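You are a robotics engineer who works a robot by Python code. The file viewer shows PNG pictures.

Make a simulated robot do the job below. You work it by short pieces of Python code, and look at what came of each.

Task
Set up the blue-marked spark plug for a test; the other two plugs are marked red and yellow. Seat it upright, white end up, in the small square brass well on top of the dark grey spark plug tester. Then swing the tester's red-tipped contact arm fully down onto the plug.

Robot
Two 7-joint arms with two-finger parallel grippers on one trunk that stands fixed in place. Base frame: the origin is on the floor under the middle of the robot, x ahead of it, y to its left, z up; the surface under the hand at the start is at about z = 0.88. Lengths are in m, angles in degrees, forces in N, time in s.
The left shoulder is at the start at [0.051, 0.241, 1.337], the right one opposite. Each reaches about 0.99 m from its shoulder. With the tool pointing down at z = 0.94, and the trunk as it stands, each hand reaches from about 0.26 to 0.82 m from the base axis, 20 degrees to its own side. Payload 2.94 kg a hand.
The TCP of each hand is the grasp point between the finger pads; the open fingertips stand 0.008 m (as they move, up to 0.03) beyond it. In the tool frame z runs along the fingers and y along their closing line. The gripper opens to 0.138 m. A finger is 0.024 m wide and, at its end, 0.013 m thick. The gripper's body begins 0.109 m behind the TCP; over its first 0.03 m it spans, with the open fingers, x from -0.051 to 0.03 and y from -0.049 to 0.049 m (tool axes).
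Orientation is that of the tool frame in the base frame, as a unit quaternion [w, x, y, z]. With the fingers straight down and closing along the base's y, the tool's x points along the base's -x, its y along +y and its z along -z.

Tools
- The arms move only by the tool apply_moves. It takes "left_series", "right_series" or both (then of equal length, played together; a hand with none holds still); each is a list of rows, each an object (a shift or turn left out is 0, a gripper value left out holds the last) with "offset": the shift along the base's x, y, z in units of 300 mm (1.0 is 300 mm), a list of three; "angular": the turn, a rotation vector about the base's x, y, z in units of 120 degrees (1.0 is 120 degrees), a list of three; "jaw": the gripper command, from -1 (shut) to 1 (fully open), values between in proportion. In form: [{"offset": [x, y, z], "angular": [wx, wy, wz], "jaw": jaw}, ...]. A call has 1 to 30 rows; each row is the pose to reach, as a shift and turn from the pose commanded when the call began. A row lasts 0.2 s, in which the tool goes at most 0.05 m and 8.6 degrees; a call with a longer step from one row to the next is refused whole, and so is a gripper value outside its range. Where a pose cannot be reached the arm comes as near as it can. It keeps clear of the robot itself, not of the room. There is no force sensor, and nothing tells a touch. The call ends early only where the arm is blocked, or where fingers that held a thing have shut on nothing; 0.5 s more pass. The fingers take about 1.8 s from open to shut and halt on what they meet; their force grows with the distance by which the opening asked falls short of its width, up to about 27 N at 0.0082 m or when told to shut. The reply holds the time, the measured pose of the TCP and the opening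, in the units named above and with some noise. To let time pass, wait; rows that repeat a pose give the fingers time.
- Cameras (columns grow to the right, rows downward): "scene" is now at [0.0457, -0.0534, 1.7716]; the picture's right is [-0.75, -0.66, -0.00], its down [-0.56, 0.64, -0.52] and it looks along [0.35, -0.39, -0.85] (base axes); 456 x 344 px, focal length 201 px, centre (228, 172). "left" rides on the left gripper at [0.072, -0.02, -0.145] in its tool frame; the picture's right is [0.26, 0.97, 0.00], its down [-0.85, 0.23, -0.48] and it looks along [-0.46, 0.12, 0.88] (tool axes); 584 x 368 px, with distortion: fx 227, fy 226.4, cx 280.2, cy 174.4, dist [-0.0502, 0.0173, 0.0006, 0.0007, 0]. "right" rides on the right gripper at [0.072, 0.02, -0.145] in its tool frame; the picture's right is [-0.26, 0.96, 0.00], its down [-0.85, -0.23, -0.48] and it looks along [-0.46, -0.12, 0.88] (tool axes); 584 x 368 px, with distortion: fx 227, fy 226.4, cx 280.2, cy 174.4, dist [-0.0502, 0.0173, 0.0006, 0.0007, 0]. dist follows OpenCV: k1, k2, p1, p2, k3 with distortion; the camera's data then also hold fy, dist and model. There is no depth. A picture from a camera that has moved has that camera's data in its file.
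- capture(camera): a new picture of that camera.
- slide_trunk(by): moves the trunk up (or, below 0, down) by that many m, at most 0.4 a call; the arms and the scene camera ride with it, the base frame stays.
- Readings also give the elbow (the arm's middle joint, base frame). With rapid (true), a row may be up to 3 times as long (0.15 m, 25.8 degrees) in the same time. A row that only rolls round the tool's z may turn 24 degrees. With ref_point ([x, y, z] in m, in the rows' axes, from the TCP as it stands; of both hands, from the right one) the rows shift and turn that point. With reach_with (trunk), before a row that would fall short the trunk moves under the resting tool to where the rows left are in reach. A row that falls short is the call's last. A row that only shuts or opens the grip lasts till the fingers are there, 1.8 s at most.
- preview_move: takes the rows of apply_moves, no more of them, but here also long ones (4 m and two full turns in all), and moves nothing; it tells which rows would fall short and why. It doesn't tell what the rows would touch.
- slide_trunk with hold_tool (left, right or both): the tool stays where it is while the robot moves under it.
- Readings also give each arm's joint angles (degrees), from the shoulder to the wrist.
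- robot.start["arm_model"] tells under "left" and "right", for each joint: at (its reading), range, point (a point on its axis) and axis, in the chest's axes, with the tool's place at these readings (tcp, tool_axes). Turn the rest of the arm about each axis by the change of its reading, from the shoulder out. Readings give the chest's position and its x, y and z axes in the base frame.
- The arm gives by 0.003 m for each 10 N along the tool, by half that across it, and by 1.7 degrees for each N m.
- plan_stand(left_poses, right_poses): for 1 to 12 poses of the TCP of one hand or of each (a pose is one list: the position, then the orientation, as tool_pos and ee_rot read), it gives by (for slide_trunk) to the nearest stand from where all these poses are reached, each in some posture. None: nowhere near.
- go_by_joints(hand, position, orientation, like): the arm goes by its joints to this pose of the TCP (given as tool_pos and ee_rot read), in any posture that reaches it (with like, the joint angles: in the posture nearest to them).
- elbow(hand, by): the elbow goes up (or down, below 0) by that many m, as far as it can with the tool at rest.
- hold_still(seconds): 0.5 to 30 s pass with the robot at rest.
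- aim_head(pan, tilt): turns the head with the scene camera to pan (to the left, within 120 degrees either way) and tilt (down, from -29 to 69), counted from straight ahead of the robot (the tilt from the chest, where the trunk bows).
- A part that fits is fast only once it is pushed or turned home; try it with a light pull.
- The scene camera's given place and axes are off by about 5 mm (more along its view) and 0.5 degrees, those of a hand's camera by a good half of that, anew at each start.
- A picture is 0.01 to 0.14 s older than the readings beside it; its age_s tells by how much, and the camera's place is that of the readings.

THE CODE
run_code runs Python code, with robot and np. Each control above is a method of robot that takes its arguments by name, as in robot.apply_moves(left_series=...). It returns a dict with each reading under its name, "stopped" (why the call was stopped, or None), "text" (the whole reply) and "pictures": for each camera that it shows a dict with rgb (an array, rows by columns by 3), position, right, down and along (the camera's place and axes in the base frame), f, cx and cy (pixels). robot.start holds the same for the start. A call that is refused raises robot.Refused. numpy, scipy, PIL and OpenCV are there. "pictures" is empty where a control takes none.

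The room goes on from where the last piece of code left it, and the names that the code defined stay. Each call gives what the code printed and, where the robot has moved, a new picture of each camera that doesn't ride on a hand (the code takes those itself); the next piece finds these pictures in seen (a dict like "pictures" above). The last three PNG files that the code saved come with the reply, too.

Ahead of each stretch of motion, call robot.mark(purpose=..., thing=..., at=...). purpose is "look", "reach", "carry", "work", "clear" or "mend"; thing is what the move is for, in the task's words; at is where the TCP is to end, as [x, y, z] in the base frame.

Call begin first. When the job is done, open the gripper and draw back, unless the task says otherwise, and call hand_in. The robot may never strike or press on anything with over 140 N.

Request:
begin()

```text
The code runs in /workdir/runs/start0.
time: 0.0
left_tool_pos: [0.5801, -0.1035, 1.2913]
left_ee_rot: [0.001, -0.001, 1.0, -0.001]
left_width: 0.138
left_joint angles: [100.4, 15.3, -48.4, 70.6, 89.9, -115.2, 77.3]
left_elbow: [0.4149, 0.1796, 1.4014]
right_tool_pos: [0.3427, -0.3772, 1.2435]
right_ee_rot: [0.001, -0.001, 1.0, 0.0]
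right_width: 0.1379
right_joint angles: [37.0, 96.9, -9.0, 117.3, -69.9, 107.7, -141.2]
right_elbow: [0.1122, -0.6085, 1.3893]
trunk travel left (down, up): [-0.484, 0.25]
chest position: [0.0085, -0.0017, 1.3128]
chest axes: [[0.9997, 0.0004, -0.024], [-0.0004, 1.0, 0.0004], [0.024, -0.0004, 0.9997]]
head pan, tilt: [-48.5, 58.3]
at 0 s; pictures: scene
```

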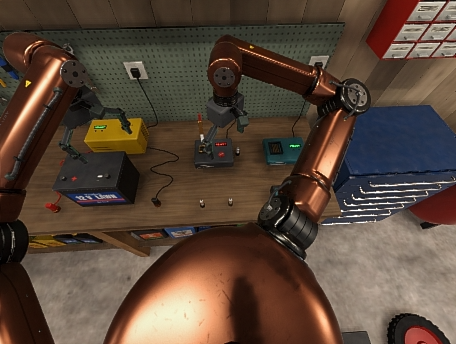

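```python
from PIL import Image
import cv2
def save(p,name,scale=1,crop=None):
    a=p['rgb']
    if crop: a=a[crop[1]:crop[3],crop[0]:crop[2]]
    im=Image.fromarray(np.asarray(a,dtype=np.uint8))
    im=im.resize((int(im.width*scale),int(im.height*scale)),Image.BICUBIC)
    im.save(name)
print(robot.start.keys())
print(robot.start['arm_model'])
P={}
for c in ['scene','left','right']:
    r=robot.capture(camera=c)
    P[c]=r['pictures'][c]
    print(c,{k:v for k,v in P[c].items() if k!='rgb'})
save(P['scene'],'s.png',7,(160,90,320,230))
save(P['left'],'l.png',2)
save(P['right'],'r.png',2)
```

```text
dict_keys(['stopped', 'text', 'time', 'left_tool_pos', 'left_ee_rot', 'left_width', 'left_joint angles', 'left_elbow', 'right_tool_pos', 'right_ee_rot', 'right_width', 'right_joint angles', 'right_elbow', 'trunk travel left (down, up)', 'chest position', 'chest axes', 'head pan, tilt', 'pictures', 'arm_model'])
{'left': {'at': [100.43, 15.29, -48.43, 70.61, 89.93, -115.17, 77.3], 'range': [[-66.0, 170.0], [-23.0, 147.0], [-147.0, 147.0], [2.0, 144.0], [-164.0, 164.0], [-115.0, 115.0], [-172.0, 172.0]], 'point': [[0.0196, 0.1755, 0.0001], [0.0411, 0.2418, 0.0247], [0.1515, 0.2322, 0.043], [0.4045, 0.1812, 0.0985], [0.4564, 0.0906, 0.1468], [0.5649, -0.1023, 0.2494], [0.5662, -0.1023, 0.1944]], 'axis': [[0.0001, -0.9555, -0.2951], [-0.1813, -0.2903, 0.9396], [-0.9829, 0.0851, -0.1634], [0.114, -0.4154, -0.9025], [-0.1898, 0.8826, -0.4302], [-0.975, -0.2209, -0.0229], [-0.0235, 0.0004, 0.9997]], 'slides': [False, False, False, False, False, False, False], 'tcp': [0.5709, -0.1024, -0.0076], 'tool_axes': [[-0.9997, -0.001, -0.0235], [-0.001, 1.0, -0.0004], [0.0235, -0.0004, -0.9997]]}, 'right': {'at': [36.96, 96.89, -9.02, 117.31, -69.9, 107.69, -141.15], 'range': [[-66.0, 170.0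], [-23.0, 147.0], [-147.0, 147.0], [2.0, 144.0], [-164.0, 164.0], [-115.0, 115.0], [-172.0, 172.0]], 'point': [[0.0196, -0.1744, 0.0002], [0.0328, -0.247, 0.0044], [0.0448, -0.3574, 0.0218], [0.1009, -0.6095, 0.0764], [0.198, -0.5686, 0.1227], [0.3294, -0.377, 0.1972], [0.3307, -0.3771, 0.1422]], 'axis': [[-0.0001, -0.9552, 0.2959], [-0.7989, -0.1779, -0.5745], [0.1074, -0.9821, 0.1547], [-0.4593, 0.089, 0.8838], [0.7342, 0.5981, 0.3213], [-0.6275, 0.7785, -0.0155], [0.0241, -0.0006, -0.9997]], 'slides': [False, False, False, False, False, False, False], 'tcp': [0.3356, -0.3772, -0.0598], 'tool_axes': [[-0.9997, -0.0005, -0.0241], [-0.0005, 1.0, -0.0006], [0.0241, -0.0006, -0.9997]]}}
scene {'position': array([ 0.0457, -0.0534,  1.7716]), 'right': array([-7.492e-01, -6.623e-01, -1.000e-04]), 'down': array([-0.5637,  0.6377, -0.5249]), 'along': array([ 0.3477, -0.3933, -0.8511]), 'f': 201.0, 'cx': 228.0, 'cy': 172.0, 'age_s': 0.024}
left {'position': array([ 0.5068, -0.1235,  1.437 ]), 'right': array([-0.263 ,  0.9648,  0.0016]), 'down': array([0.8488, 0.2305, 0.4759]), 'along': array([ 0.4588,  0.1265, -0.8795]), 'f': 227.0, 'cx': 280.2, 'cy': 174.4, 'fy': 226.4, 'dist': array([-0.0502,  0.0173,  0.0006,  0.0007,  0.    ]), 'model': 'radial', 'age_s': 0.039}
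right {'position': array([ 0.2709, -0.3588,  1.3897]), 'right': array([0.2602, 0.9656, 0.0018]), 'down': array([ 0.8492, -0.2297,  0.4756]), 'along': array([ 0.4596, -0.1223, -0.8796]), 'f': 227.0, 'cx': 280.2, 'cy': 174.4, 'fy': 226.4, 'dist': array([-0.0502,  0.0173,  0.0006,  0.0007,  0.    ]), 'model': 'radial', 'age_s': 0.047}
at 0 s; pictures: s.png, l.png, r.png
```

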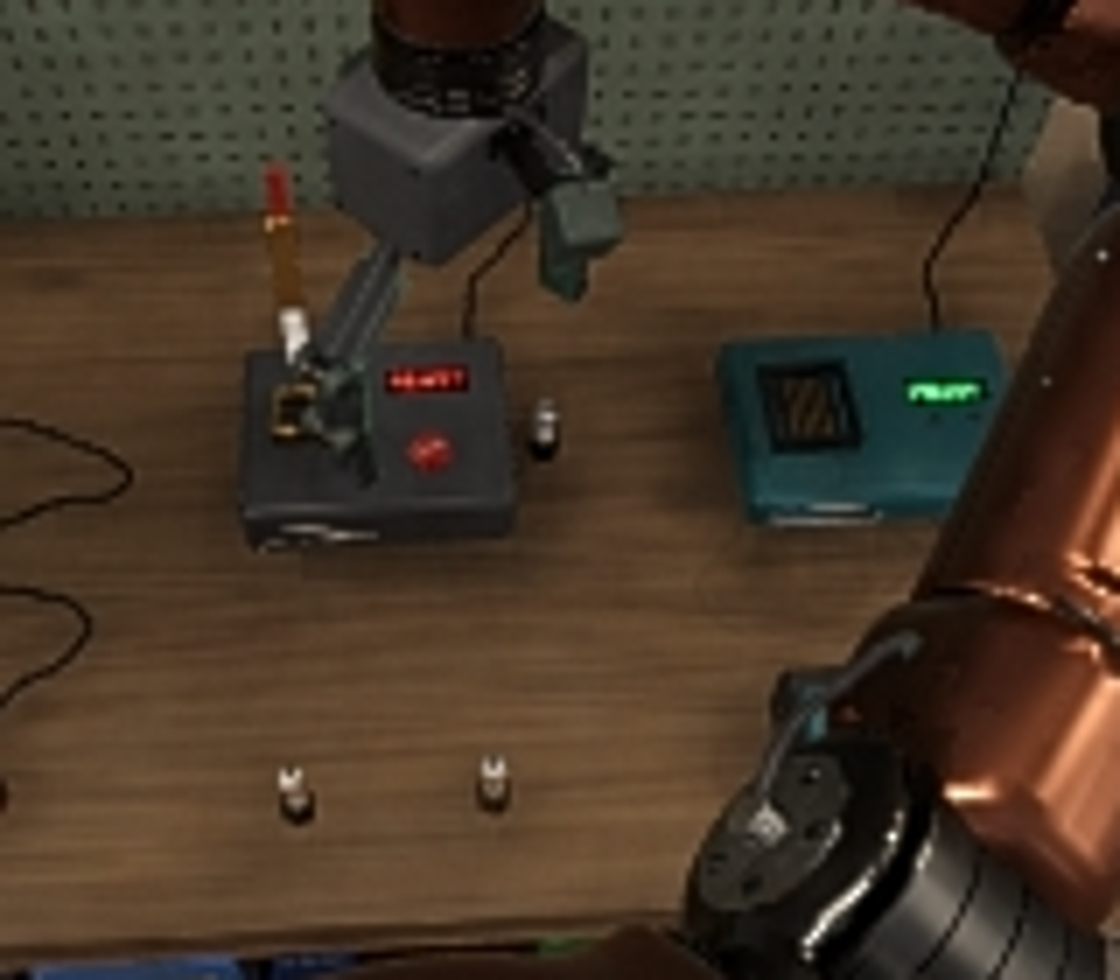

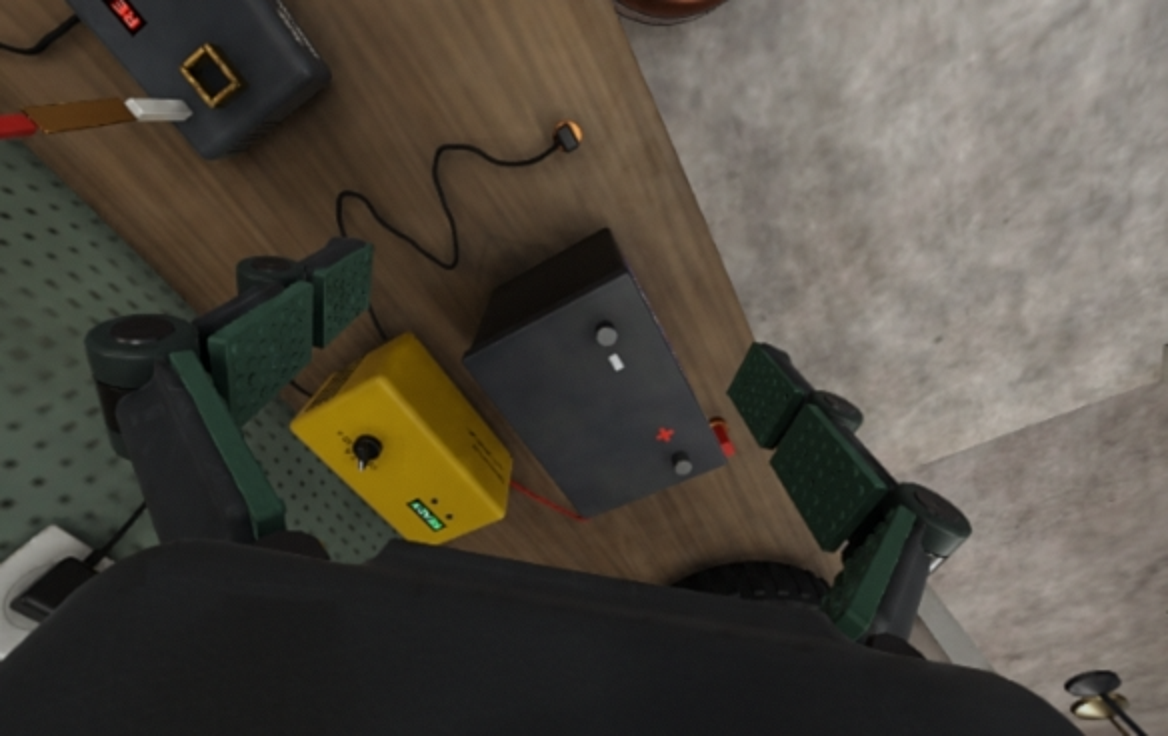

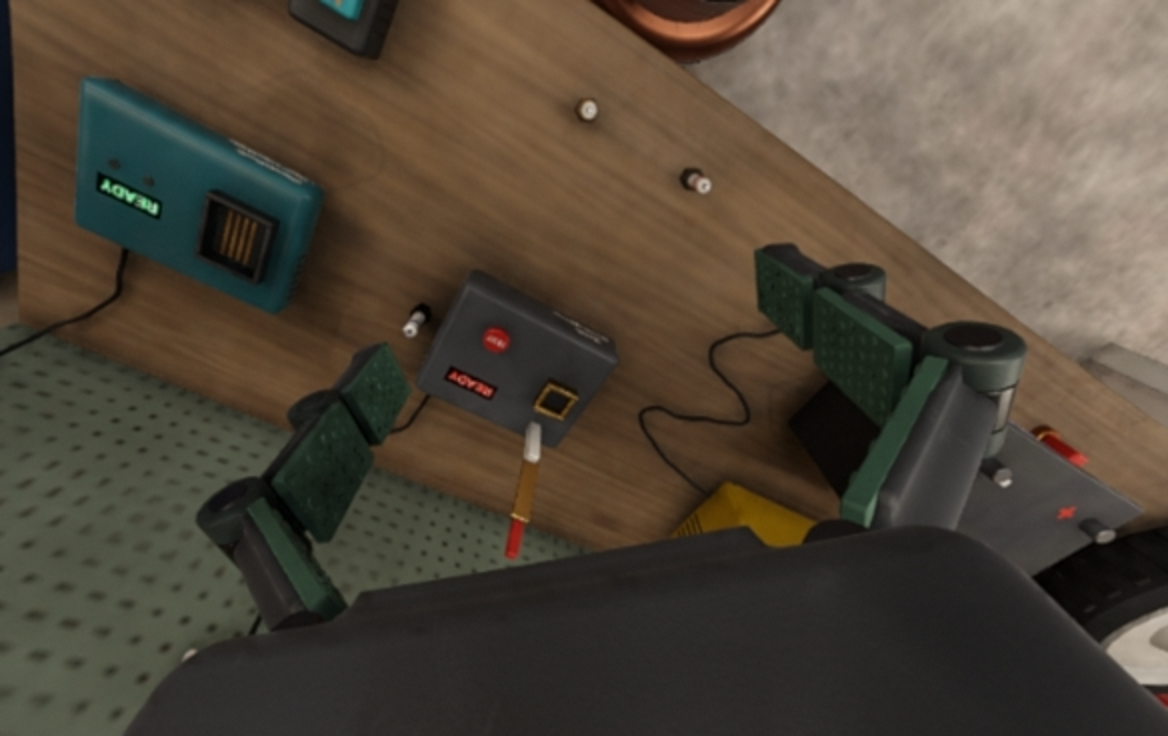

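```python
def avgcap(c,n=6):
    ps=[robot.capture(camera=c)['pictures'][c] for _ in range(n)]
    p=dict(ps[-1]); p['rgb']=np.mean([q['rgb'].astype(float) for q in ps],0)
    for k in ['position','right','down','along']:
        p[k]=np.mean([q[k] for q in ps],0)
    return p
P={c:avgcap(c) for c in ['scene','left','right']}
def crop(p,c,h,s):
    a=np.asarray(p['rgb'],dtype=np.uint8)
    im=Image.fromarray(a).crop((c[0]-h,c[1]-h,c[0]+h,c[1]+h)).resize((2*h*s,2*h*s),Image.BICUBIC)
    return np.array(im)
row1=np.hstack([crop(P['right'],c,14,14) for c in [(208,160),(293,55),(348,91)]])
row2=np.hstack([crop(P['scene'],c,14,14) for c in [(238,151),(230,202),(202,203)]])
Image.fromarray(np.vstack([row1,row2])).save('a.png')
save(P['right'],'r.png',7,(190,120,330,290))
save(P['left'],'l.png',7,(0,0,180,100))
```

```text
at 0 s; pictures: a.png, r.png, l.png
```

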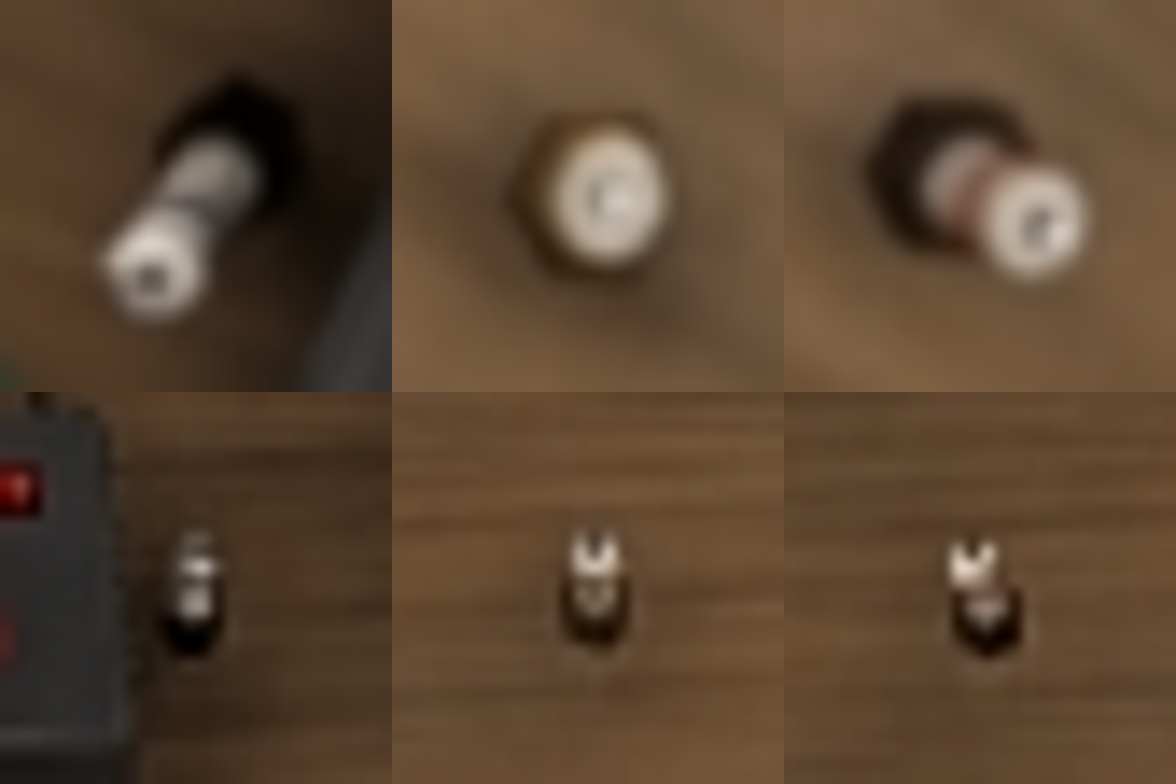

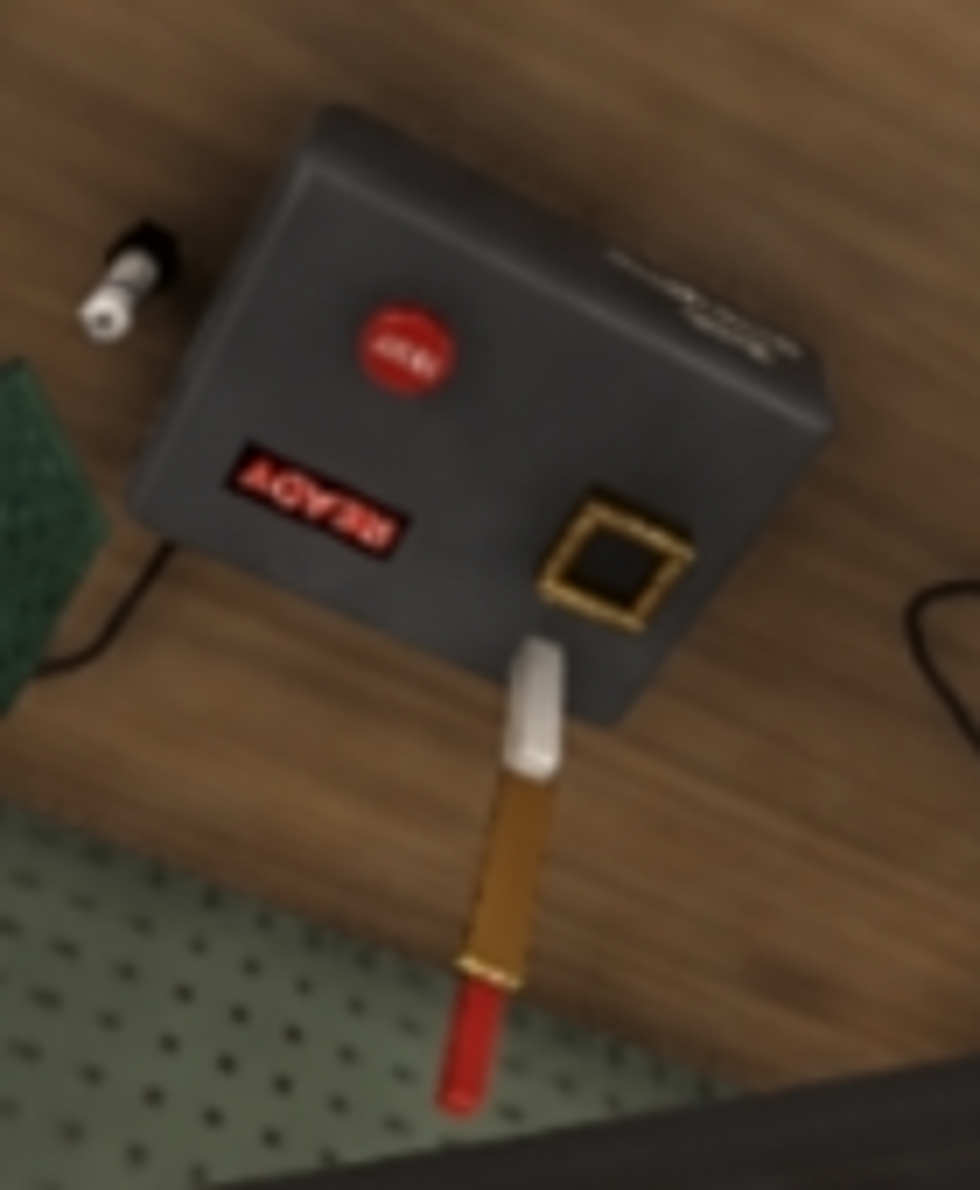

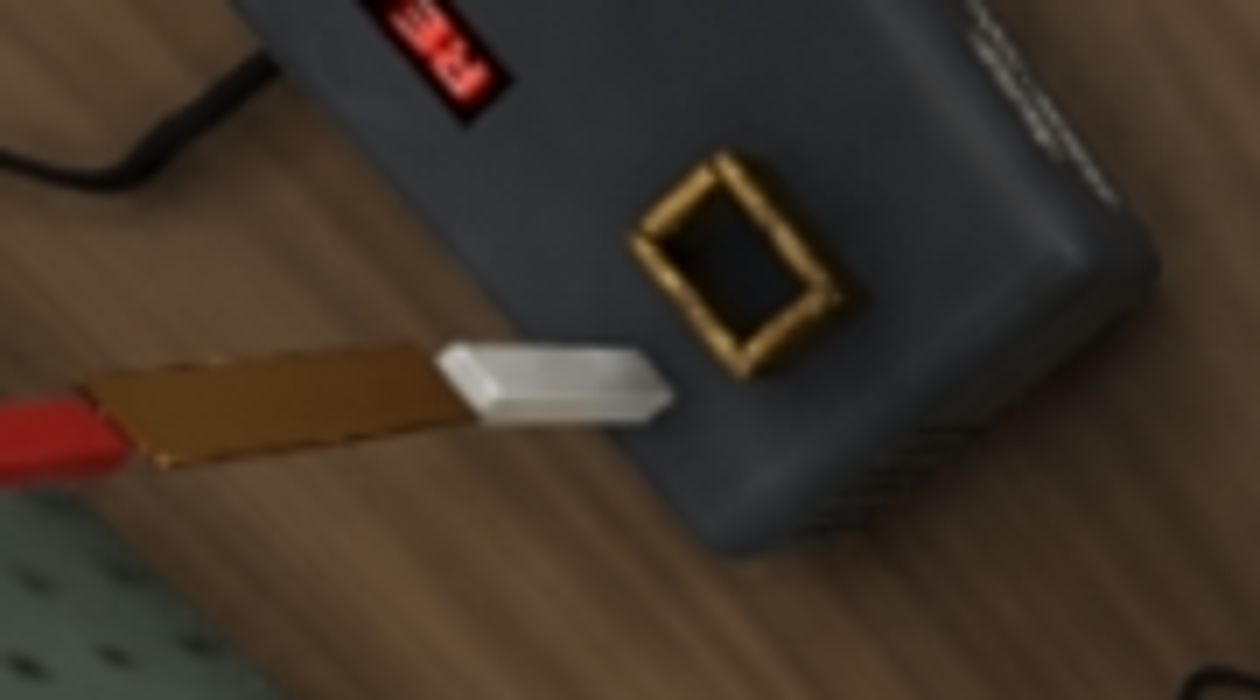

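```python
np.set_printoptions(precision=4,suppress=True)
from scipy.spatial.transform import Rotation as R
def Kof(p): return np.array([[p['f'],0,p['cx']],[0,p.get('fy',p['f']),p['cy']],[0,0,1.]])
def ray(p,uv):
    d=p.get('dist',np.zeros(5))
    x=cv2.undistortPoints(np.array([[uv]],float),Kof(p),np.array(d,float))[0,0]
    v=x[0]*p['right']+x[1]*p['down']+p['along']
    return np.array(p['position']),v/np.linalg.norm(v)
def proj(p,X):
    X=np.atleast_2d(X)-p['position']
    C=np.stack([X@p['right'],X@p['down'],X@p['along']],1)
    uv,_=cv2.projectPoints(C,np.zeros(3),np.zeros(3),Kof(p),np.array(p.get('dist',np.zeros(5)),float))
    return uv[:,0]
def onz(p,uv,z):
    o,v=ray(p,uv); return o+v*(z-o[2])/v[2]
def tri(obs):
    A=np.zeros((3,3));b=np.zeros(3)
    for p,uv in obs:
        o,v=ray(p,uv);M=np.eye(3)-np.outer(v,v);A+=M;b+=M@o
    X=np.linalg.solve(A,b)
    return X,[np.round(proj(p,X)[0]-uv,1) for p,uv in obs]
def cv(x,y,s,o): return (o[0]+(x+.5)/s-.5,o[1]+(y+.5)/s-.5)
r_=lambda x,y:(P['right'],cv(x,y,7,(190,120)))
l_=lambda x,y:(P['left'],cv(x,y,7,(0,0)))
s_=lambda x,y:(P['scene'],cv(x,y,7,(160,90)))
print('well c1',tri([r_(592,502),l_(722,152)]))
print('well c2',tri([r_(693,550),l_(840,296)]))
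print('well c3',tri([r_(640,630),l_(743,378)]))
print('well c4',tri([r_(538,588),l_(630,238)]))
print('post top',tri([r_(532,760),l_(470,383),s_(292,318)]))
print('brass end',tri([r_(490,972),l_(120,422),s_(279,220)]))
print('tip',tri([r_(460,1100),s_(275,167)]))
print('plug top',tri([r_(104,320),s_(546,402)]))
print('plug base',tri([r_(143,255),s_(543,446)]), onz(*r_(145,252),0.88))
print('button',tri([r_(408,350),s_(430,450)]))
print('corner',tri([r_(825,425),l_(1075,265),s_(245,510)]))
print('corner',tri([r_(310,160),s_(512,500)]))
print('corner',tri([r_(130,505),s_(497,340)]))
print('corner',tri([r_(612,725),l_(725,555),s_(247,352)]))
print('red top',tri([(P['right'],cv(1040-784,225,14,(334,77))),(P['scene'],cv(972-784,548-392,14,(188,189)))]))
print('y top',tri([(P['right'],cv(610-392,195,14,(279,41))),(P['scene'],cv(595-392,540-392,14,(216,188)))]))
```

```text
well c1 (array([ 0.5357, -0.4443,  0.9588]), [array([-0.4,  0.6]), array([ 0.9, -0.4])])
well c2 (array([ 0.5622, -0.4172,  0.9582]), [array([-0.3,  0.4]), array([ 0.6, -0.2])])
well c3 (array([ 0.5887, -0.4426,  0.9599]), [array([-0.4,  0.7]), array([ 0.9, -0.4])])
well c4 (array([ 0.5623, -0.47  ,  0.9596]), [array([-0.2,  0.3]), array([ 0.4, -0.1])])
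post top (array([ 0.6007, -0.4809,  1.0043]), [array([-0.,  2.]), array([0. , 0.2]), array([0.4, 0.8])])
brass end (array([ 0.6132, -0.4934,  1.0779]), [array([-0.2,  2.9]), array([-1.2,  1.1]), array([0.6, 1.6])])
tip (array([ 0.637 , -0.5114,  1.0995]), [array([-1.8,  3. ]), array([-0.1,  1.4])])
plug top (array([ 0.414 , -0.5418,  1.0117]), [array([0.6, 0.5]), array([0.3, 0. ])])
plug base (array([ 0.4243, -0.5559,  0.9386]), [array([0.7, 0.5]), array([0.4, 0. ])]) [ 0.4415 -0.5816  0.88  ]
button (array([ 0.4617, -0.4764,  0.9776]), [array([0.8, 1.4]), array([0.6, 0.3])])
corner (array([ 0.5409, -0.3656,  0.9427]), [array([0.3, 2.1]), array([-0.6, -0.2]), array([0.5, 0.9])])
corner (array([ 0.3979, -0.4865,  0.969 ]), [array([-0.,  0.]), array([ 0., -0.])])
corner (array([ 0.4657, -0.5521,  1.0251]), [array([1. , 1.6]), array([0.7, 0.4])])
corner (array([ 0.6444, -0.4666,  0.943 ]), [array([0.2, 1.9]), array([-0.9,  0.4]), array([0.5, 1.1])])
red top (array([ 0.3704, -0.2459,  0.9542]), [array([1. , 1.6]), array([0.7, 0.3])])
y top (array([ 0.2798, -0.3346,  0.9596]), [array([0.8, 0.8]), array([0.4, 0. ])])
at 0 s; pictures: none, as the robot has not moved
```

```python
W=np.array([0.5622,-0.4435,0.959])
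u=np.array([0.7071,0.7071,0]);d=np.array([0.7071,-0.7071,0]);ez=np.array([0,0,1.])
def L(X): return np.array([(X-W)@u,(X-W)@d,X[2]])
for n,o in [('FL',r_(825,425)),('FR',r_(305,160)),('BR',r_(128,505)),('BL',r_(612,725))]:
    print(n,onz(*o,0.94),L(onz(*o,0.94)))
print('FRb',L(onz(*r_(333,100),0.88)))
for z in [0.88,0.89,0.9]: print('base',z,L(onz(*r_(145,252),z)),L(onz(*s_(543,448),z)))
for z in [0.94,0.95,0.96]: print('top',z,L(onz(*r_(104,320),z)),L(onz(*s_(546,402),z)))
print('post top',L(tri([r_(532,760),l_(470,383)])[0]))
print('post bot',L(tri([r_(538,650),l_(645,385)])[0]))
print('brass end',L(tri([r_(490,972),l_(120,422)])[0]))
for z in [1.1,1.11,1.12,1.13]: print('tip',L(onz(*r_(460,1100),z)))
print('wall',L(onz(*r_(0,800),0.88)),L(onz(*r_(740,1100),0.88)))
for n,uv in [('y',(293,55)),('r',(345.5,89))]: print(n,L(onz(P['right'],uv,0.885)))
```

```text
FL [ 0.5369 -0.3652  0.94  ] [ 0.0375 -0.0732  0.94  ]
FR [ 0.4062 -0.4968  0.94  ] [-0.148  -0.0726  0.94  ]
BR [ 0.5062 -0.5984  0.94  ] [-0.1491  0.0699  0.94  ]
BL [ 0.6408 -0.4662  0.94  ] [0.0395 0.0716 0.94  ]
FRb [-0.1489 -0.0709  0.88  ]
base 0.88 [-0.183   0.0123  0.88  ] [-0.1809  0.0241  0.88  ]
base 0.89 [-0.1823  0.0069  0.89  ] [-0.1799  0.0166  0.89  ]
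base 0.9 [-0.1816  0.0014  0.9   ] [-0.1789  0.0092  0.9   ]
top 0.94 [-0.1813  0.0081  0.94  ] [-0.1807  0.0221  0.94  ]
top 0.95 [-0.1805  0.002   0.95  ] [-0.1796  0.0142  0.95  ]
top 0.96 [-0.1797 -0.0041  0.96  ] [-0.1785  0.0062  0.96  ]
post top [-0.0003  0.0538  1.0007]
post bot [-0.0004  0.0554  0.9412]
brass end [-0.0005  0.0702  1.0738]
tip [0.0035 0.0903 1.1   ]
tip [-0.0017  0.078   1.11  ]
tip [-0.0069  0.0657  1.12  ]
tip [-0.012   0.0534  1.13  ]
wall [-0.1429  0.2852  0.88  ] [0.2357 0.2926 0.88  ]
y [-0.1222 -0.277   0.885 ]
r [ 0.0078 -0.2775  0.885 ]
at 0 s; pictures: none, as the robot has not moved
```

```python
def B(a,b,z): 
    X=W+a*u+b*d; X=X.copy(); X[2]=z; return X
R0=R.from_matrix(np.array([[-1,0,0],[0,1,0],[0,0,-1.]]))
def Ry(yaw): return R.from_euler('z',yaw,degrees=True)*R0
def q2R(q): return R.from_quat([q[1],q[2],q[3],q[0]])
def R2q(r): x=r.as_quat(); return [x[3],x[0],x[1],x[2]]
cmd={'p':np.array(robot.start['right_tool_pos']),'R':q2R(robot.start['right_ee_rot'])}
def jw(w): return float(np.clip(2*w/0.138-1,-1,1))
def mkrows(poses):
    rows=[]
    for p,r,j in poses:
        row={'offset':[float(x) for x in (np.array(p)-cmd['p'])/0.3],'angular':[float(x) for x in (r*cmd['R'].inv()).as_rotvec(degrees=True)/120]}
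        if j is not None: row['jaw']=float(j)
        rows.append(row)
    return rows
def prev(poses): 
    r=robot.preview_move(right_series=mkrows(poses)); print(r['text']); return r
plug=B(-0.182,0.008,0.88);print(plug)
for yaw in [45,-135]:
    prev([(B(-0.182,0.008,1.03),Ry(yaw),None),(B(-0.182,0.008,0.94),Ry(yaw),None),(B(-0.182,0.008,1.05),Ry(yaw),None),(B(0,0,1.05),Ry(-45),None),(B(0,0,1.0),Ry(-45),None),(B(0,0.08,1.14),Ry(-45),None),(B(0,-0.05,1.02),Ry(-45),None)])
    prev([(B(-0.182,0.008,1.03),Ry(yaw),None),(B(-0.182,0.008,0.94),Ry(yaw),None)])
```

```text
[ 0.4392 -0.5778  0.88  ]
right hand would fall short: row 1, 2, 3, 4 (row 1: joint 6, 7 at its end (1 is at the shoulder); short by 0.191 m and 28.0 degrees; another posture of the arm reaches the last pose; with reach_with the robot looks for a place from which the rows are in reach)
right hand would fall short: row 1, 2 (row 1: joint 6, 7 at its end (1 is at the shoulder); short by 0.191 m and 28.0 degrees; another posture of the arm reaches the last pose; with reach_with the robot looks for a place from which the rows are in reach)
every row is in reach
every row is in reach
at 0 s; pictures: scene
```

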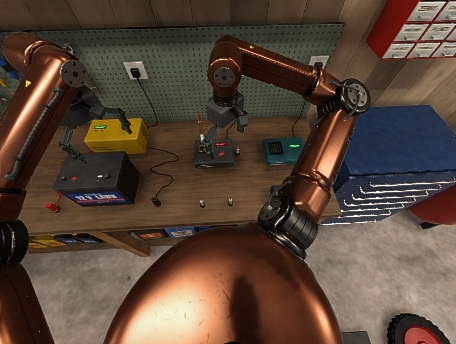

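```python
from scipy.spatial.transform import Slerp
def prof(n,a=0.25):
    t=np.linspace(0,1,2001); v=np.minimum(1,np.minimum(t,1-t)/a+0.15); s=np.cumsum(v); s=(s-s[0])/(s[-1]-s[0])
    return np.interp(np.arange(1,n+1)/n,t,s)
def line(p1,R1,n,j=None,p0=None,Ra=None):
    p0=cmd['p'] if p0 is None else p0; Ra=cmd['R'] if Ra is None else Ra
    rv=(R1*Ra.inv()).as_rotvec()
    return [(p0+(np.array(p1)-p0)*s,R.from_rotvec(rv*s)*Ra,j) for s in prof(n)]
last={}
def go(poses):
    global last
    r=robot.apply_moves(right_series=mkrows(poses))
    cmd['p']=np.array(poses[-1][0]);cmd['R']=poses[-1][1]
    last=r
    print(r['text'])
    print('stopped',r['stopped'],'L',L(np.array(r['right_tool_pos'])),'err',np.array(r['right_tool_pos'])-cmd['p'],(q2R(r['right_ee_rot'])*cmd['R'].inv()).as_rotvec(degrees=True))
    return r
P0=P
tgt=B(-0.182,0.008,1.005)
robot.mark(purpose='reach',thing='blue-marked spark plug',at=[float(x) for x in B(-0.182,0.008,0.94)])
go(line(tgt,Ry(-135),21,jw(0.045)))
P1=avgcap('right')
save(P1,'r.png',2)
```

```text
time: 5.2
left_tool_pos: [0.58, -0.104, 1.2912]
left_ee_rot: [0.0, -0.001, 1.0, 0.0]
left_width: 0.138
left_joint angles: [100.4, 15.3, -48.4, 70.6, 89.9, -115.2, 77.3]
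left_elbow: [0.4149, 0.1796, 1.4014]
right_tool_pos: [0.4405, -0.5785, 1.0058]
right_ee_rot: [-0.003, 0.923, 0.384, 0.002]
right_width: 0.0449
right_joint angles: [19.3, 92.0, -28.0, 86.3, -86.3, 79.2, -44.4]
right_elbow: [0.0993, -0.6181, 1.3254]
right joints allow a turn about the tool's z of: [210.0, -120.0]
trunk travel left (down, up): [-0.484, 0.25]
chest position: [0.0085, -0.0019, 1.3129]
chest axes: [[0.9997, 0.0, -0.024], [0.0, 1.0, 0.0005], [0.024, -0.0005, 0.9997]]
head pan, tilt: [-48.5, 58.3]
stopped None L [-0.1815  0.0094  1.0058] err [ 0.0013 -0.0007  0.0008] [ 0.4054 -0.0802  0.178 ]
at 5 s; pictures: scene, r.png
```

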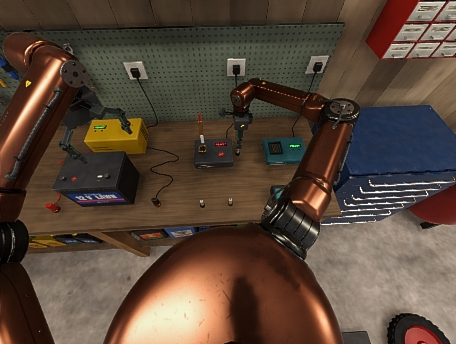

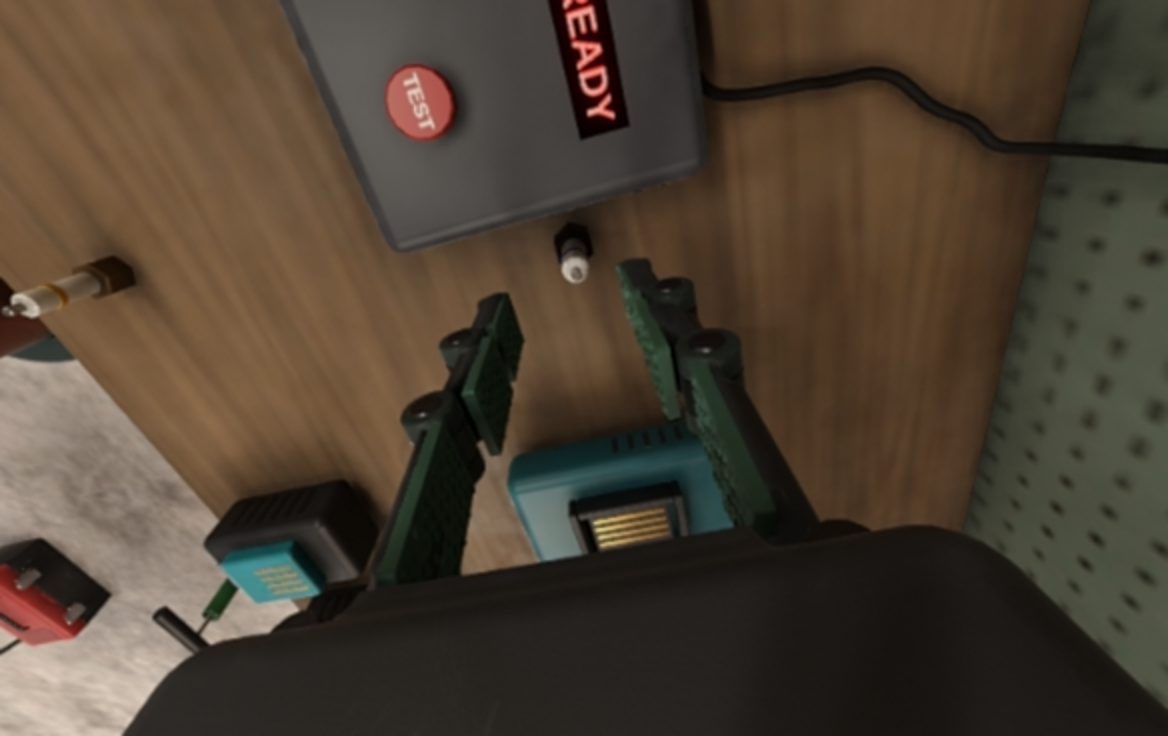

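```python
save(P1,'a.png',10,(230,95,350,195))
save(P1,'b.png',12,(0,115,80,175))
S1=avgcap('scene'); save(S1,'s.png',10,(180,100,270,180))
print({k:v for k,v in P1.items() if k!='rgb'})
```

```text
{'position': array([ 0.5042, -0.5421,  1.1504]), 'right': array([ 0.4991, -0.8665, -0.0053]), 'down': array([-0.7625, -0.442 ,  0.4726]), 'along': array([-0.4118, -0.2319, -0.8812]), 'f': 227.0, 'cx': 280.2, 'cy': 174.4, 'fy': 226.4, 'dist': array([-0.0502,  0.0173,  0.0006,  0.0007,  0.    ]), 'model': 'radial', 'age_s': 0.039}
at 5 s; pictures: a.png, b.png, s.png
```

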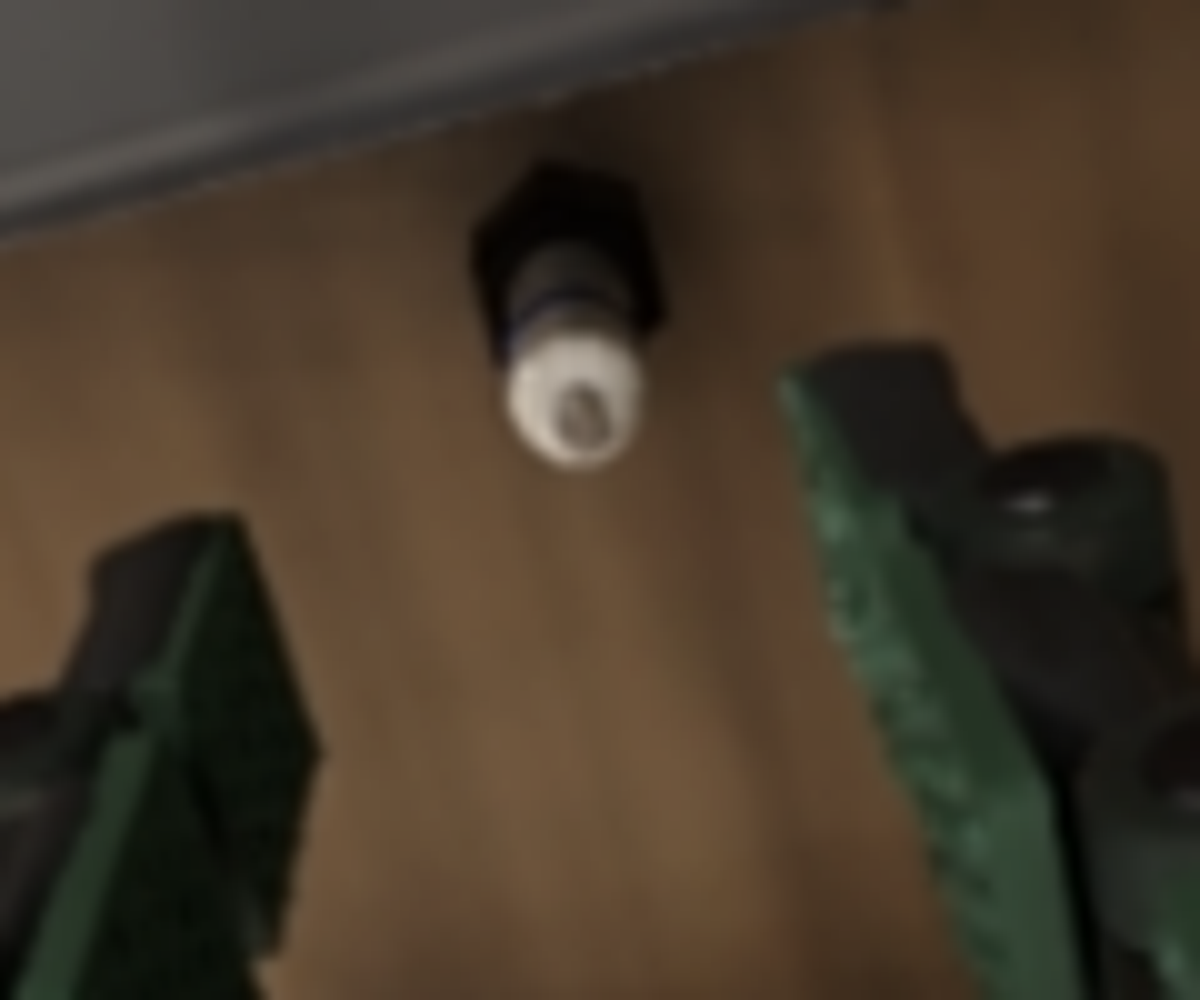

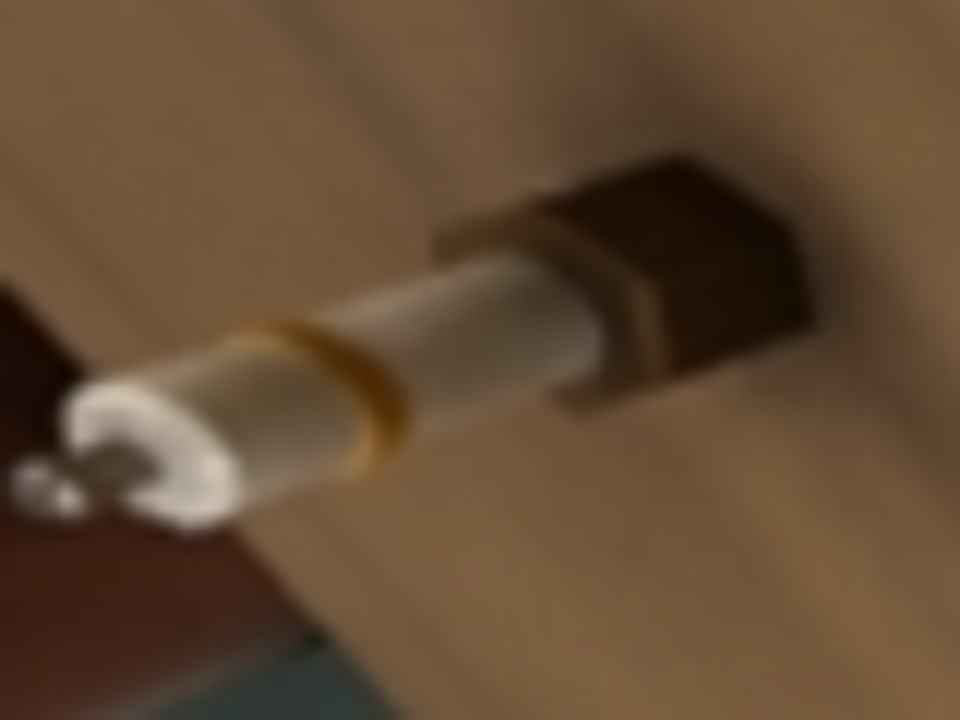

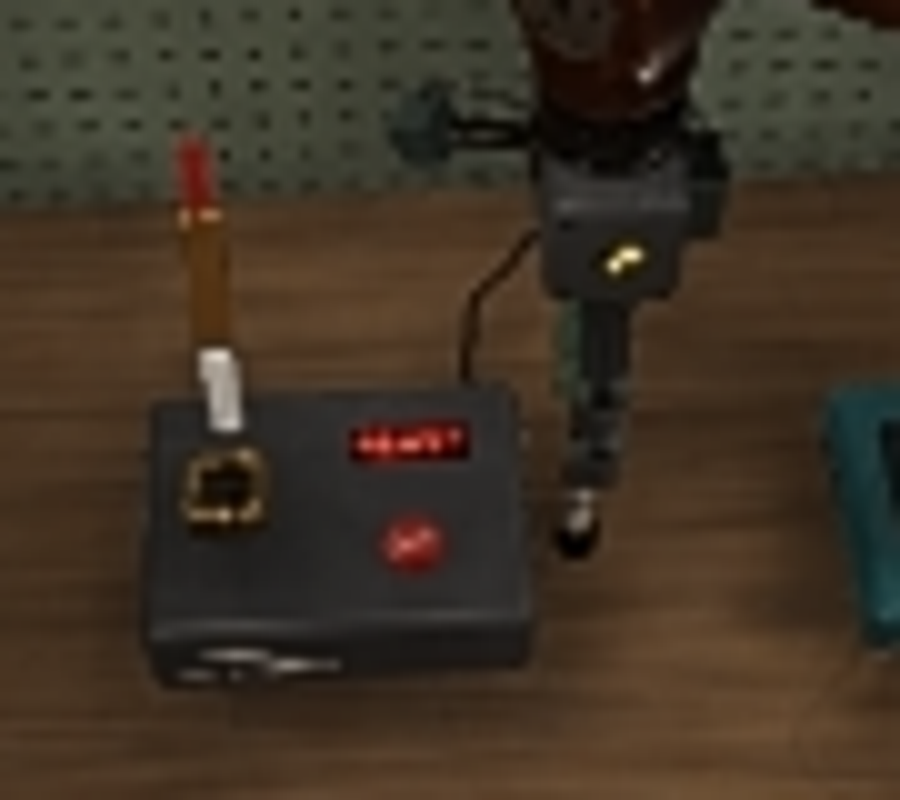

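```python
a_=lambda x,y:(P1,cv(x,y,10,(230,95)))
b_=lambda x,y:(P1,cv(x,y,12,(0,115)))
def T(n,obs): X,e=tri(obs); print(n,X,L(X),e); return X
T('white top',[a_(576,398),(P0['right'],cv(156,268,14,(194,146)))])
T('term',[a_(583,418),(P0['right'],cv(146,285,14,(194,146)))])
T('hex',[a_(567,275),(P0['right'],cv(228,150,14,(194,146)))])
T('button',[(P1,cv(418,102,2,(0,0))),r_(407,350)])
T('Y white top',[b_(152,455),(P0['right'],cv(610-392,195,14,(279,41)))])
T('Y term',[b_(40,492),(P0['right'],cv(614-392,195,14,(279,41)))])
T('Y hex top',[b_(548,312),(P0['right'],cv(595-392,195,14,(279,41)))])
T('Y hex bot',[b_(705,255),(P0['right'],cv(590-392,195,14,(279,41)))])
T('disp corner',[(P1,cv(580,139,2,(0,0))),r_(248,440)])
T('disp corner',[(P1,cv(629,127,2,(0,0))),r_(222,488)])
Rt=q2R(last['right_ee_rot']);pt=np.array(last['right_tool_pos'])
def toolray(p,uv,Rt,pt):
    o,v=ray(p,uv); return Rt.inv().apply(o-pt),Rt.inv().apply(v)
for xy in [(238,515),(783,372),(322,755)]:
    o,v=toolray(*a_(*xy),Rt,pt)
    print(xy,[o+v*(z-o[2])/v[2] for z in [0.01,0.02,0.03]])
for xy in [(540,160),(632,178),(668,315),(470,245),(495,360)]:
    print(xy,L(onz(*a_(*xy),0.88)),L(onz(*a_(*xy),0.9)))
```

```text
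white top [ 0.4436 -0.5836  0.9259] [-0.1829  0.0152  0.9259] [array([-0.2, -0.4]), array([-0.2,  0. ])]
term [ 0.4438 -0.5839  0.9316] [-0.183   0.0156  0.9316] [array([-0.4, -0.6]), array([-0.4,  0. ])]
hex [ 0.4434 -0.584   0.8786] [-0.1834  0.0153  0.8786] [array([0.1, 0.1]), array([0., 0.])]
button [ 0.4764 -0.4882  0.9381] [-0.0923 -0.0291  0.9381] [array([0.3, 0.7]), array([0.2, 0.1])]
Y white top [ 0.279  -0.3339  0.9312] [-0.1228 -0.2777  0.9312] [array([0.3, 0.3]), array([0.2, 0.1])]
Y term [ 0.279  -0.3339  0.94  ] [-0.1227 -0.2778  0.94  ] [array([0.4, 0.4]), array([0.2, 0.1])]
Y hex top [ 0.2791 -0.3339  0.8931] [-0.1227 -0.2777  0.8931] [array([0.2, 0.3]), array([0.1, 0.1])]
Y hex bot [ 0.2791 -0.3338  0.8746] [-0.1226 -0.2778  0.8746] [array([0.1, 0.2]), array([0.1, 0. ])]
disp corner [ 0.4979 -0.5541  0.9299] [-0.1237  0.0327  0.9299] [array([-0.1, -0.3]), array([-0.1, -0. ])]
disp corner [ 0.513  -0.5699  0.9303] [-0.1242  0.0546  0.9303] [array([-0.2, -0.7]), array([-0.3, -0. ])]
(238, 515) [array([ 0.0186, -0.0156,  0.01  ]), array([ 0.0152, -0.0179,  0.02  ]), array([ 0.0117, -0.0201,  0.03  ])]
(783, 372) [array([0.0188, 0.0247, 0.01  ]), array([0.0153, 0.0251, 0.02  ]), array([0.0119, 0.0255, 0.03  ])]
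(322, 755) [array([-0.0018, -0.0156,  0.01  ]), array([-0.0065, -0.0179,  0.02  ]), array([-0.0113, -0.0201,  0.03  ])]
(540, 160) [-0.1687  0.0157  0.88  ] [-0.1644  0.0167  0.9   ]
(632, 178) [-0.1736  0.0257  0.88  ] [-0.1689  0.0259  0.9   ]
(668, 315) [-0.1909  0.026   0.88  ] [-0.1849  0.0262  0.9   ]
(470, 245) [-0.1764  0.0051  0.88  ] [-0.1715  0.0068  0.9   ]
(495, 360) [-0.1909  0.0042  0.88  ] [-0.185  0.006  0.9  ]
at 5 s; pictures: none, as the robot has not moved
```

```python
def gam(p,g=0.6):
    q=dict(p); q['rgb']=255*(p['rgb']/255)**g; return q
Image.fromarray(np.vstack([np.hstack([crop(gam(P0['right']),(192,190),25,11),crop(gam(P0['right']),(388,140),25,11)]),np.hstack([crop(gam(P0['left']),(175,140),25,11),crop(gam(P0['left']),(380,190),25,11)])])).save('a.png')
Image.fromarray(np.hstack([crop(gam(P1),(250,162),25,11),crop(gam(P1),(318,148),25,11)])).save('b.png')
```

```text
at 5 s; pictures: a.png, b.png
```

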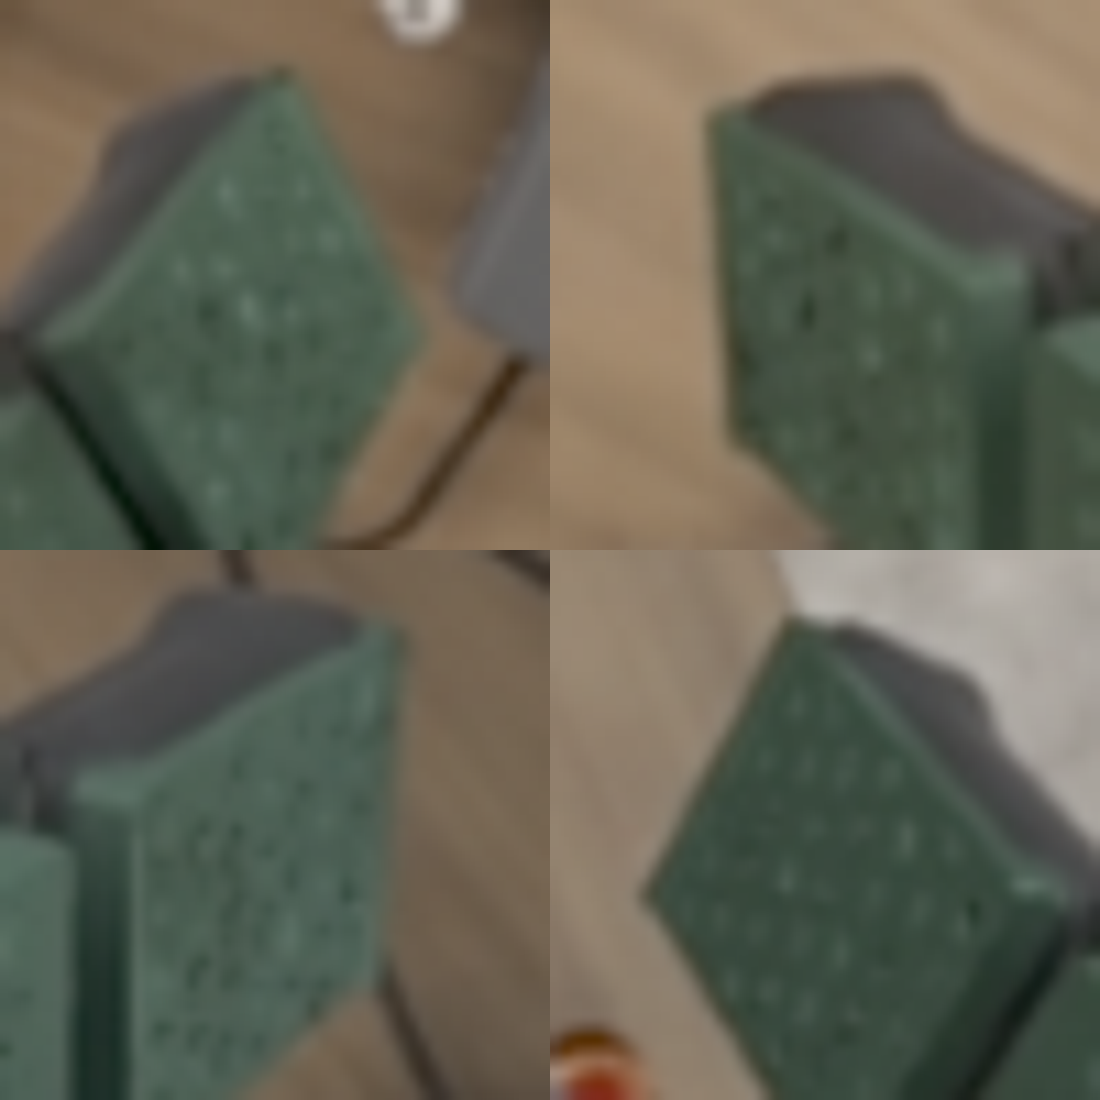

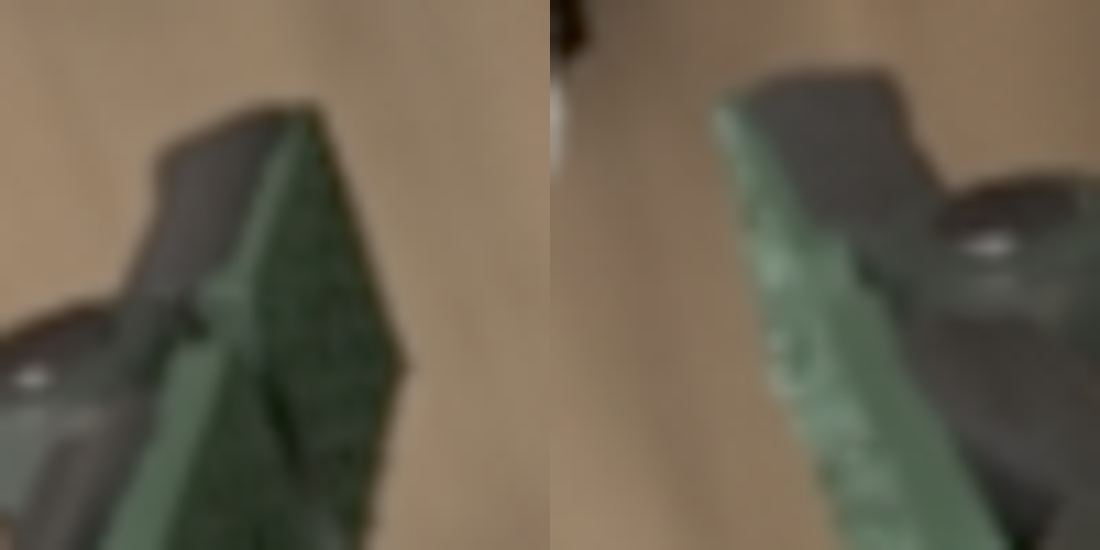

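```python
from scipy.optimize import least_squares
for c in P0: P0[c]['cam']=c
P1['cam']='right';S1['cam']='scene'
def Mof(p): return np.stack([p['right'],p['down'],p['along']],1)
def corr(p,e):
    M=Mof(p); M2=M@R.from_rotvec(e[3:]).as_matrix()
    q=dict(p); q['position']=p['position']+M@e[:3]; q['right'],q['down'],q['along']=M2.T; return q
def toolcam(c,n=10):
    Ms=[];ps=[]
    for _ in range(n):
        r=robot.capture(camera=c); p=r['pictures'][c]
        if c+'_ee_rot' not in r: r=last
        Rt=q2R(r[c+'_ee_rot']);pt=np.array(r[c+'_tool_pos'])
        Ms.append(Rt.inv().as_matrix()@Mof(p)); ps.append(Rt.inv().apply(p['position']-pt))
    q=dict(p);q['position']=np.mean(ps,0);q['right'],q['down'],q['along']=np.mean(Ms,0).T;q['cam']=c
    print(c,q['position'],Mof(q).T,np.std(ps,0)); return q
TR=toolcam('right');TL=toolcam('left')
print(robot.capture(camera='right')['text'])
feats={
 'wt':[a_(576,398),(P0['right'],cv(156,268,14,(194,146)))],
 'button':[(P1,cv(418,102,2,(0,0))),r_(407,350),(S1,cv(412,543,10,(180,100)))],
 'Ywt':[b_(152,455),(P0['right'],cv(610-392,195,14,(279,41)))],
 'dc1':[(P1,cv(580,139,2,(0,0))),r_(248,440)],
 'dc2':[(P1,cv(629,127,2,(0,0))),r_(222,488)],
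 'c1':[r_(592,502),l_(722,152),(S1,cv(264,520,10,(180,100)))],
 'c2':[r_(693,550),l_(840,296),(S1,cv(185,522,10,(180,100)))],
 'c3':[r_(640,630),l_(743,378),(S1,cv(187,451,10,(180,100)))],
 'c4':[r_(538,588),l_(630,238),(S1,cv(263,449,10,(180,100)))],
 'brass':[r_(490,972),l_(120,422),(S1,cv(201,215,10,(180,100)))],
}
# finger corners: cam, uv, sx, y, z-index
fing=[(TR,cv(290,65,11,(167,165)),1,-.069,0),(TR,cv(428,340,11,(167,165)),-1,-.069,0),
 (TR,cv(705-550,112,11,(363,115)),1,.069,0),(TR,cv(728-550,440,11,(363,115)),-1,.069,0),
 (TL,cv(405,628-550,11,(150,115)),1,-.069,0),(TL,cv(378,985-550,11,(150,115)),-1,-.069,0),
 (TL,cv(790-550,612-550,11,(355,165)),1,.069,0),(TL,cv(640-550,897-550,11,(355,165)),-1,.069,0),
 (TR,cv(318,102,11,(225,137)),1,-.0225,1),(TR,cv(408,368,11,(225,137)),-1,-.0225,1),(TR,cv(712-550,98,11,(293,123)),1,.0225,1)]
def BA(feats,fing,verbose=True):
    names=list(feats); X0=np.concatenate([tri(feats[n])[0] for n in names])
    ci={'right':0,'left':1,'scene':2}
    def res(x,show=False):
        E=x[:18].reshape(3,6);zs=x[18:21];hw=x[21];X=x[22:].reshape(-1,3);r=[]
        for k,s in enumerate([0.6,0.6,1.2]): r+=list(E[k,:3]/(0.004*s))+list(E[k,3:]/(np.radians(0.4)*s))
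        r+=list((zs-[0.008,0.029,0.03])/0.002)+[(hw-0.0115)/0.001]
        for n,Xi in zip(names,X):
            for p,uv in feats[n]:
                e=(proj(corr(p,E[ci[p['cam']]]),Xi)[0]-uv); r+=list(e/0.4)
                if show: print(n,p['cam'],e.round(1),end='; ')
            if show: print(L(Xi))
        for p,uv,sx,y,k in fing:
            e=(proj(corr(p,E[ci[p['cam']]]),np.array([sx*hw,y,zs[k]]))[0]-uv); r+=list(e/0.5)
            if show: print(e.round(1),end=' ')
        return np.array(r)
    s=least_squares(res,np.concatenate([np.zeros(18),[0.008,0.029,0.03,0.0115],X0]),x_scale=0.001)
    if verbose: res(s.x,True); print();print(s.x[:18].reshape(3,6),s.x[18:22])
    return {c:s.x[:18].reshape(3,6)[k] for c,k in ci.items()},dict(zip(names,s.x[22:].reshape(-1,3)))
E,XX=BA(feats,fing)
```

```text
right [ 0.0716  0.0189 -0.1443] [[-0.2628  0.9648 -0.0001]
 [-0.8482 -0.2312 -0.4768]
 [-0.46   -0.1251  0.879 ]] [0. 0. 0.]
left [ 0.0733 -0.0199 -0.1457] [[ 0.261   0.9653 -0.0022]
 [-0.8495  0.2285 -0.4757]
 [-0.4588  0.1261  0.8796]] [0. 0. 0.]
taken
wt right [0.  0.1]; wt right [0.2 0. ]; [-0.1816  0.0133  0.9359]
button right [0. 0.]; button right [0.3 0. ]; button scene [ 0.3 -0.2]; [-0.0932 -0.0298  0.947 ]
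Ywt right [0.  0.1]; Ywt right [0.2 0.1]; [-0.1237 -0.2745  0.937 ]
dc1 right [-0. -0.]; dc1 right [-0.1 -0. ]; [-0.1241  0.0298  0.9413]
dc2 right [-0.  -0.1]; dc2 right [-0.2 -0.1]; [-0.1247  0.0507  0.9427]
c1 right [-0.2  0.2]; c1 left [ 0.4 -0.2]; c1 scene [-0.1 -0.7]; [-0.0169 -0.0106  0.9511]
c2 right [-0.  0.]; c2 left [ 0.2 -0.1]; c2 scene [ 0.2 -0.5]; [ 0.0219 -0.0116  0.9514]
c3 right [-0.2  0.3]; c3 left [ 0.  -0.1]; c3 scene [-0.1  0.6]; [0.0226 0.0257 0.9538]
c4 right [ 0.1 -0.2]; c4 left [-0.2  0.1]; c4 scene [-0.2  0.5]; [-0.016   0.0269  0.9523]
brass right [ 0.1 -0.2]; brass left [-0.2  0.2]; brass scene [-0.   0.4]; [0.0025 0.0787 1.0683]
[-0.2  0.2] [-0.  0.] [-0.1 -0.3] [-0.   0.2] [0.1 0.6] [ 0.1 -0.3] [-0.1 -0. ] [-0.1 -0.2] [-0.2 -0.4] [0.3 0.1] [0.1 0. ] 
[[-0.0027  0.0012 -0.001  -0.0041  0.0019 -0.0011]
 [-0.0013  0.0034  0.007   0.0003 -0.0011 -0.0006]
 [ 0.0003  0.0011  0.0021 -0.0052  0.0015 -0.0046]] [0.0066 0.0278 0.03   0.0118]
at 5 s; pictures: none, as the robot has not moved
```

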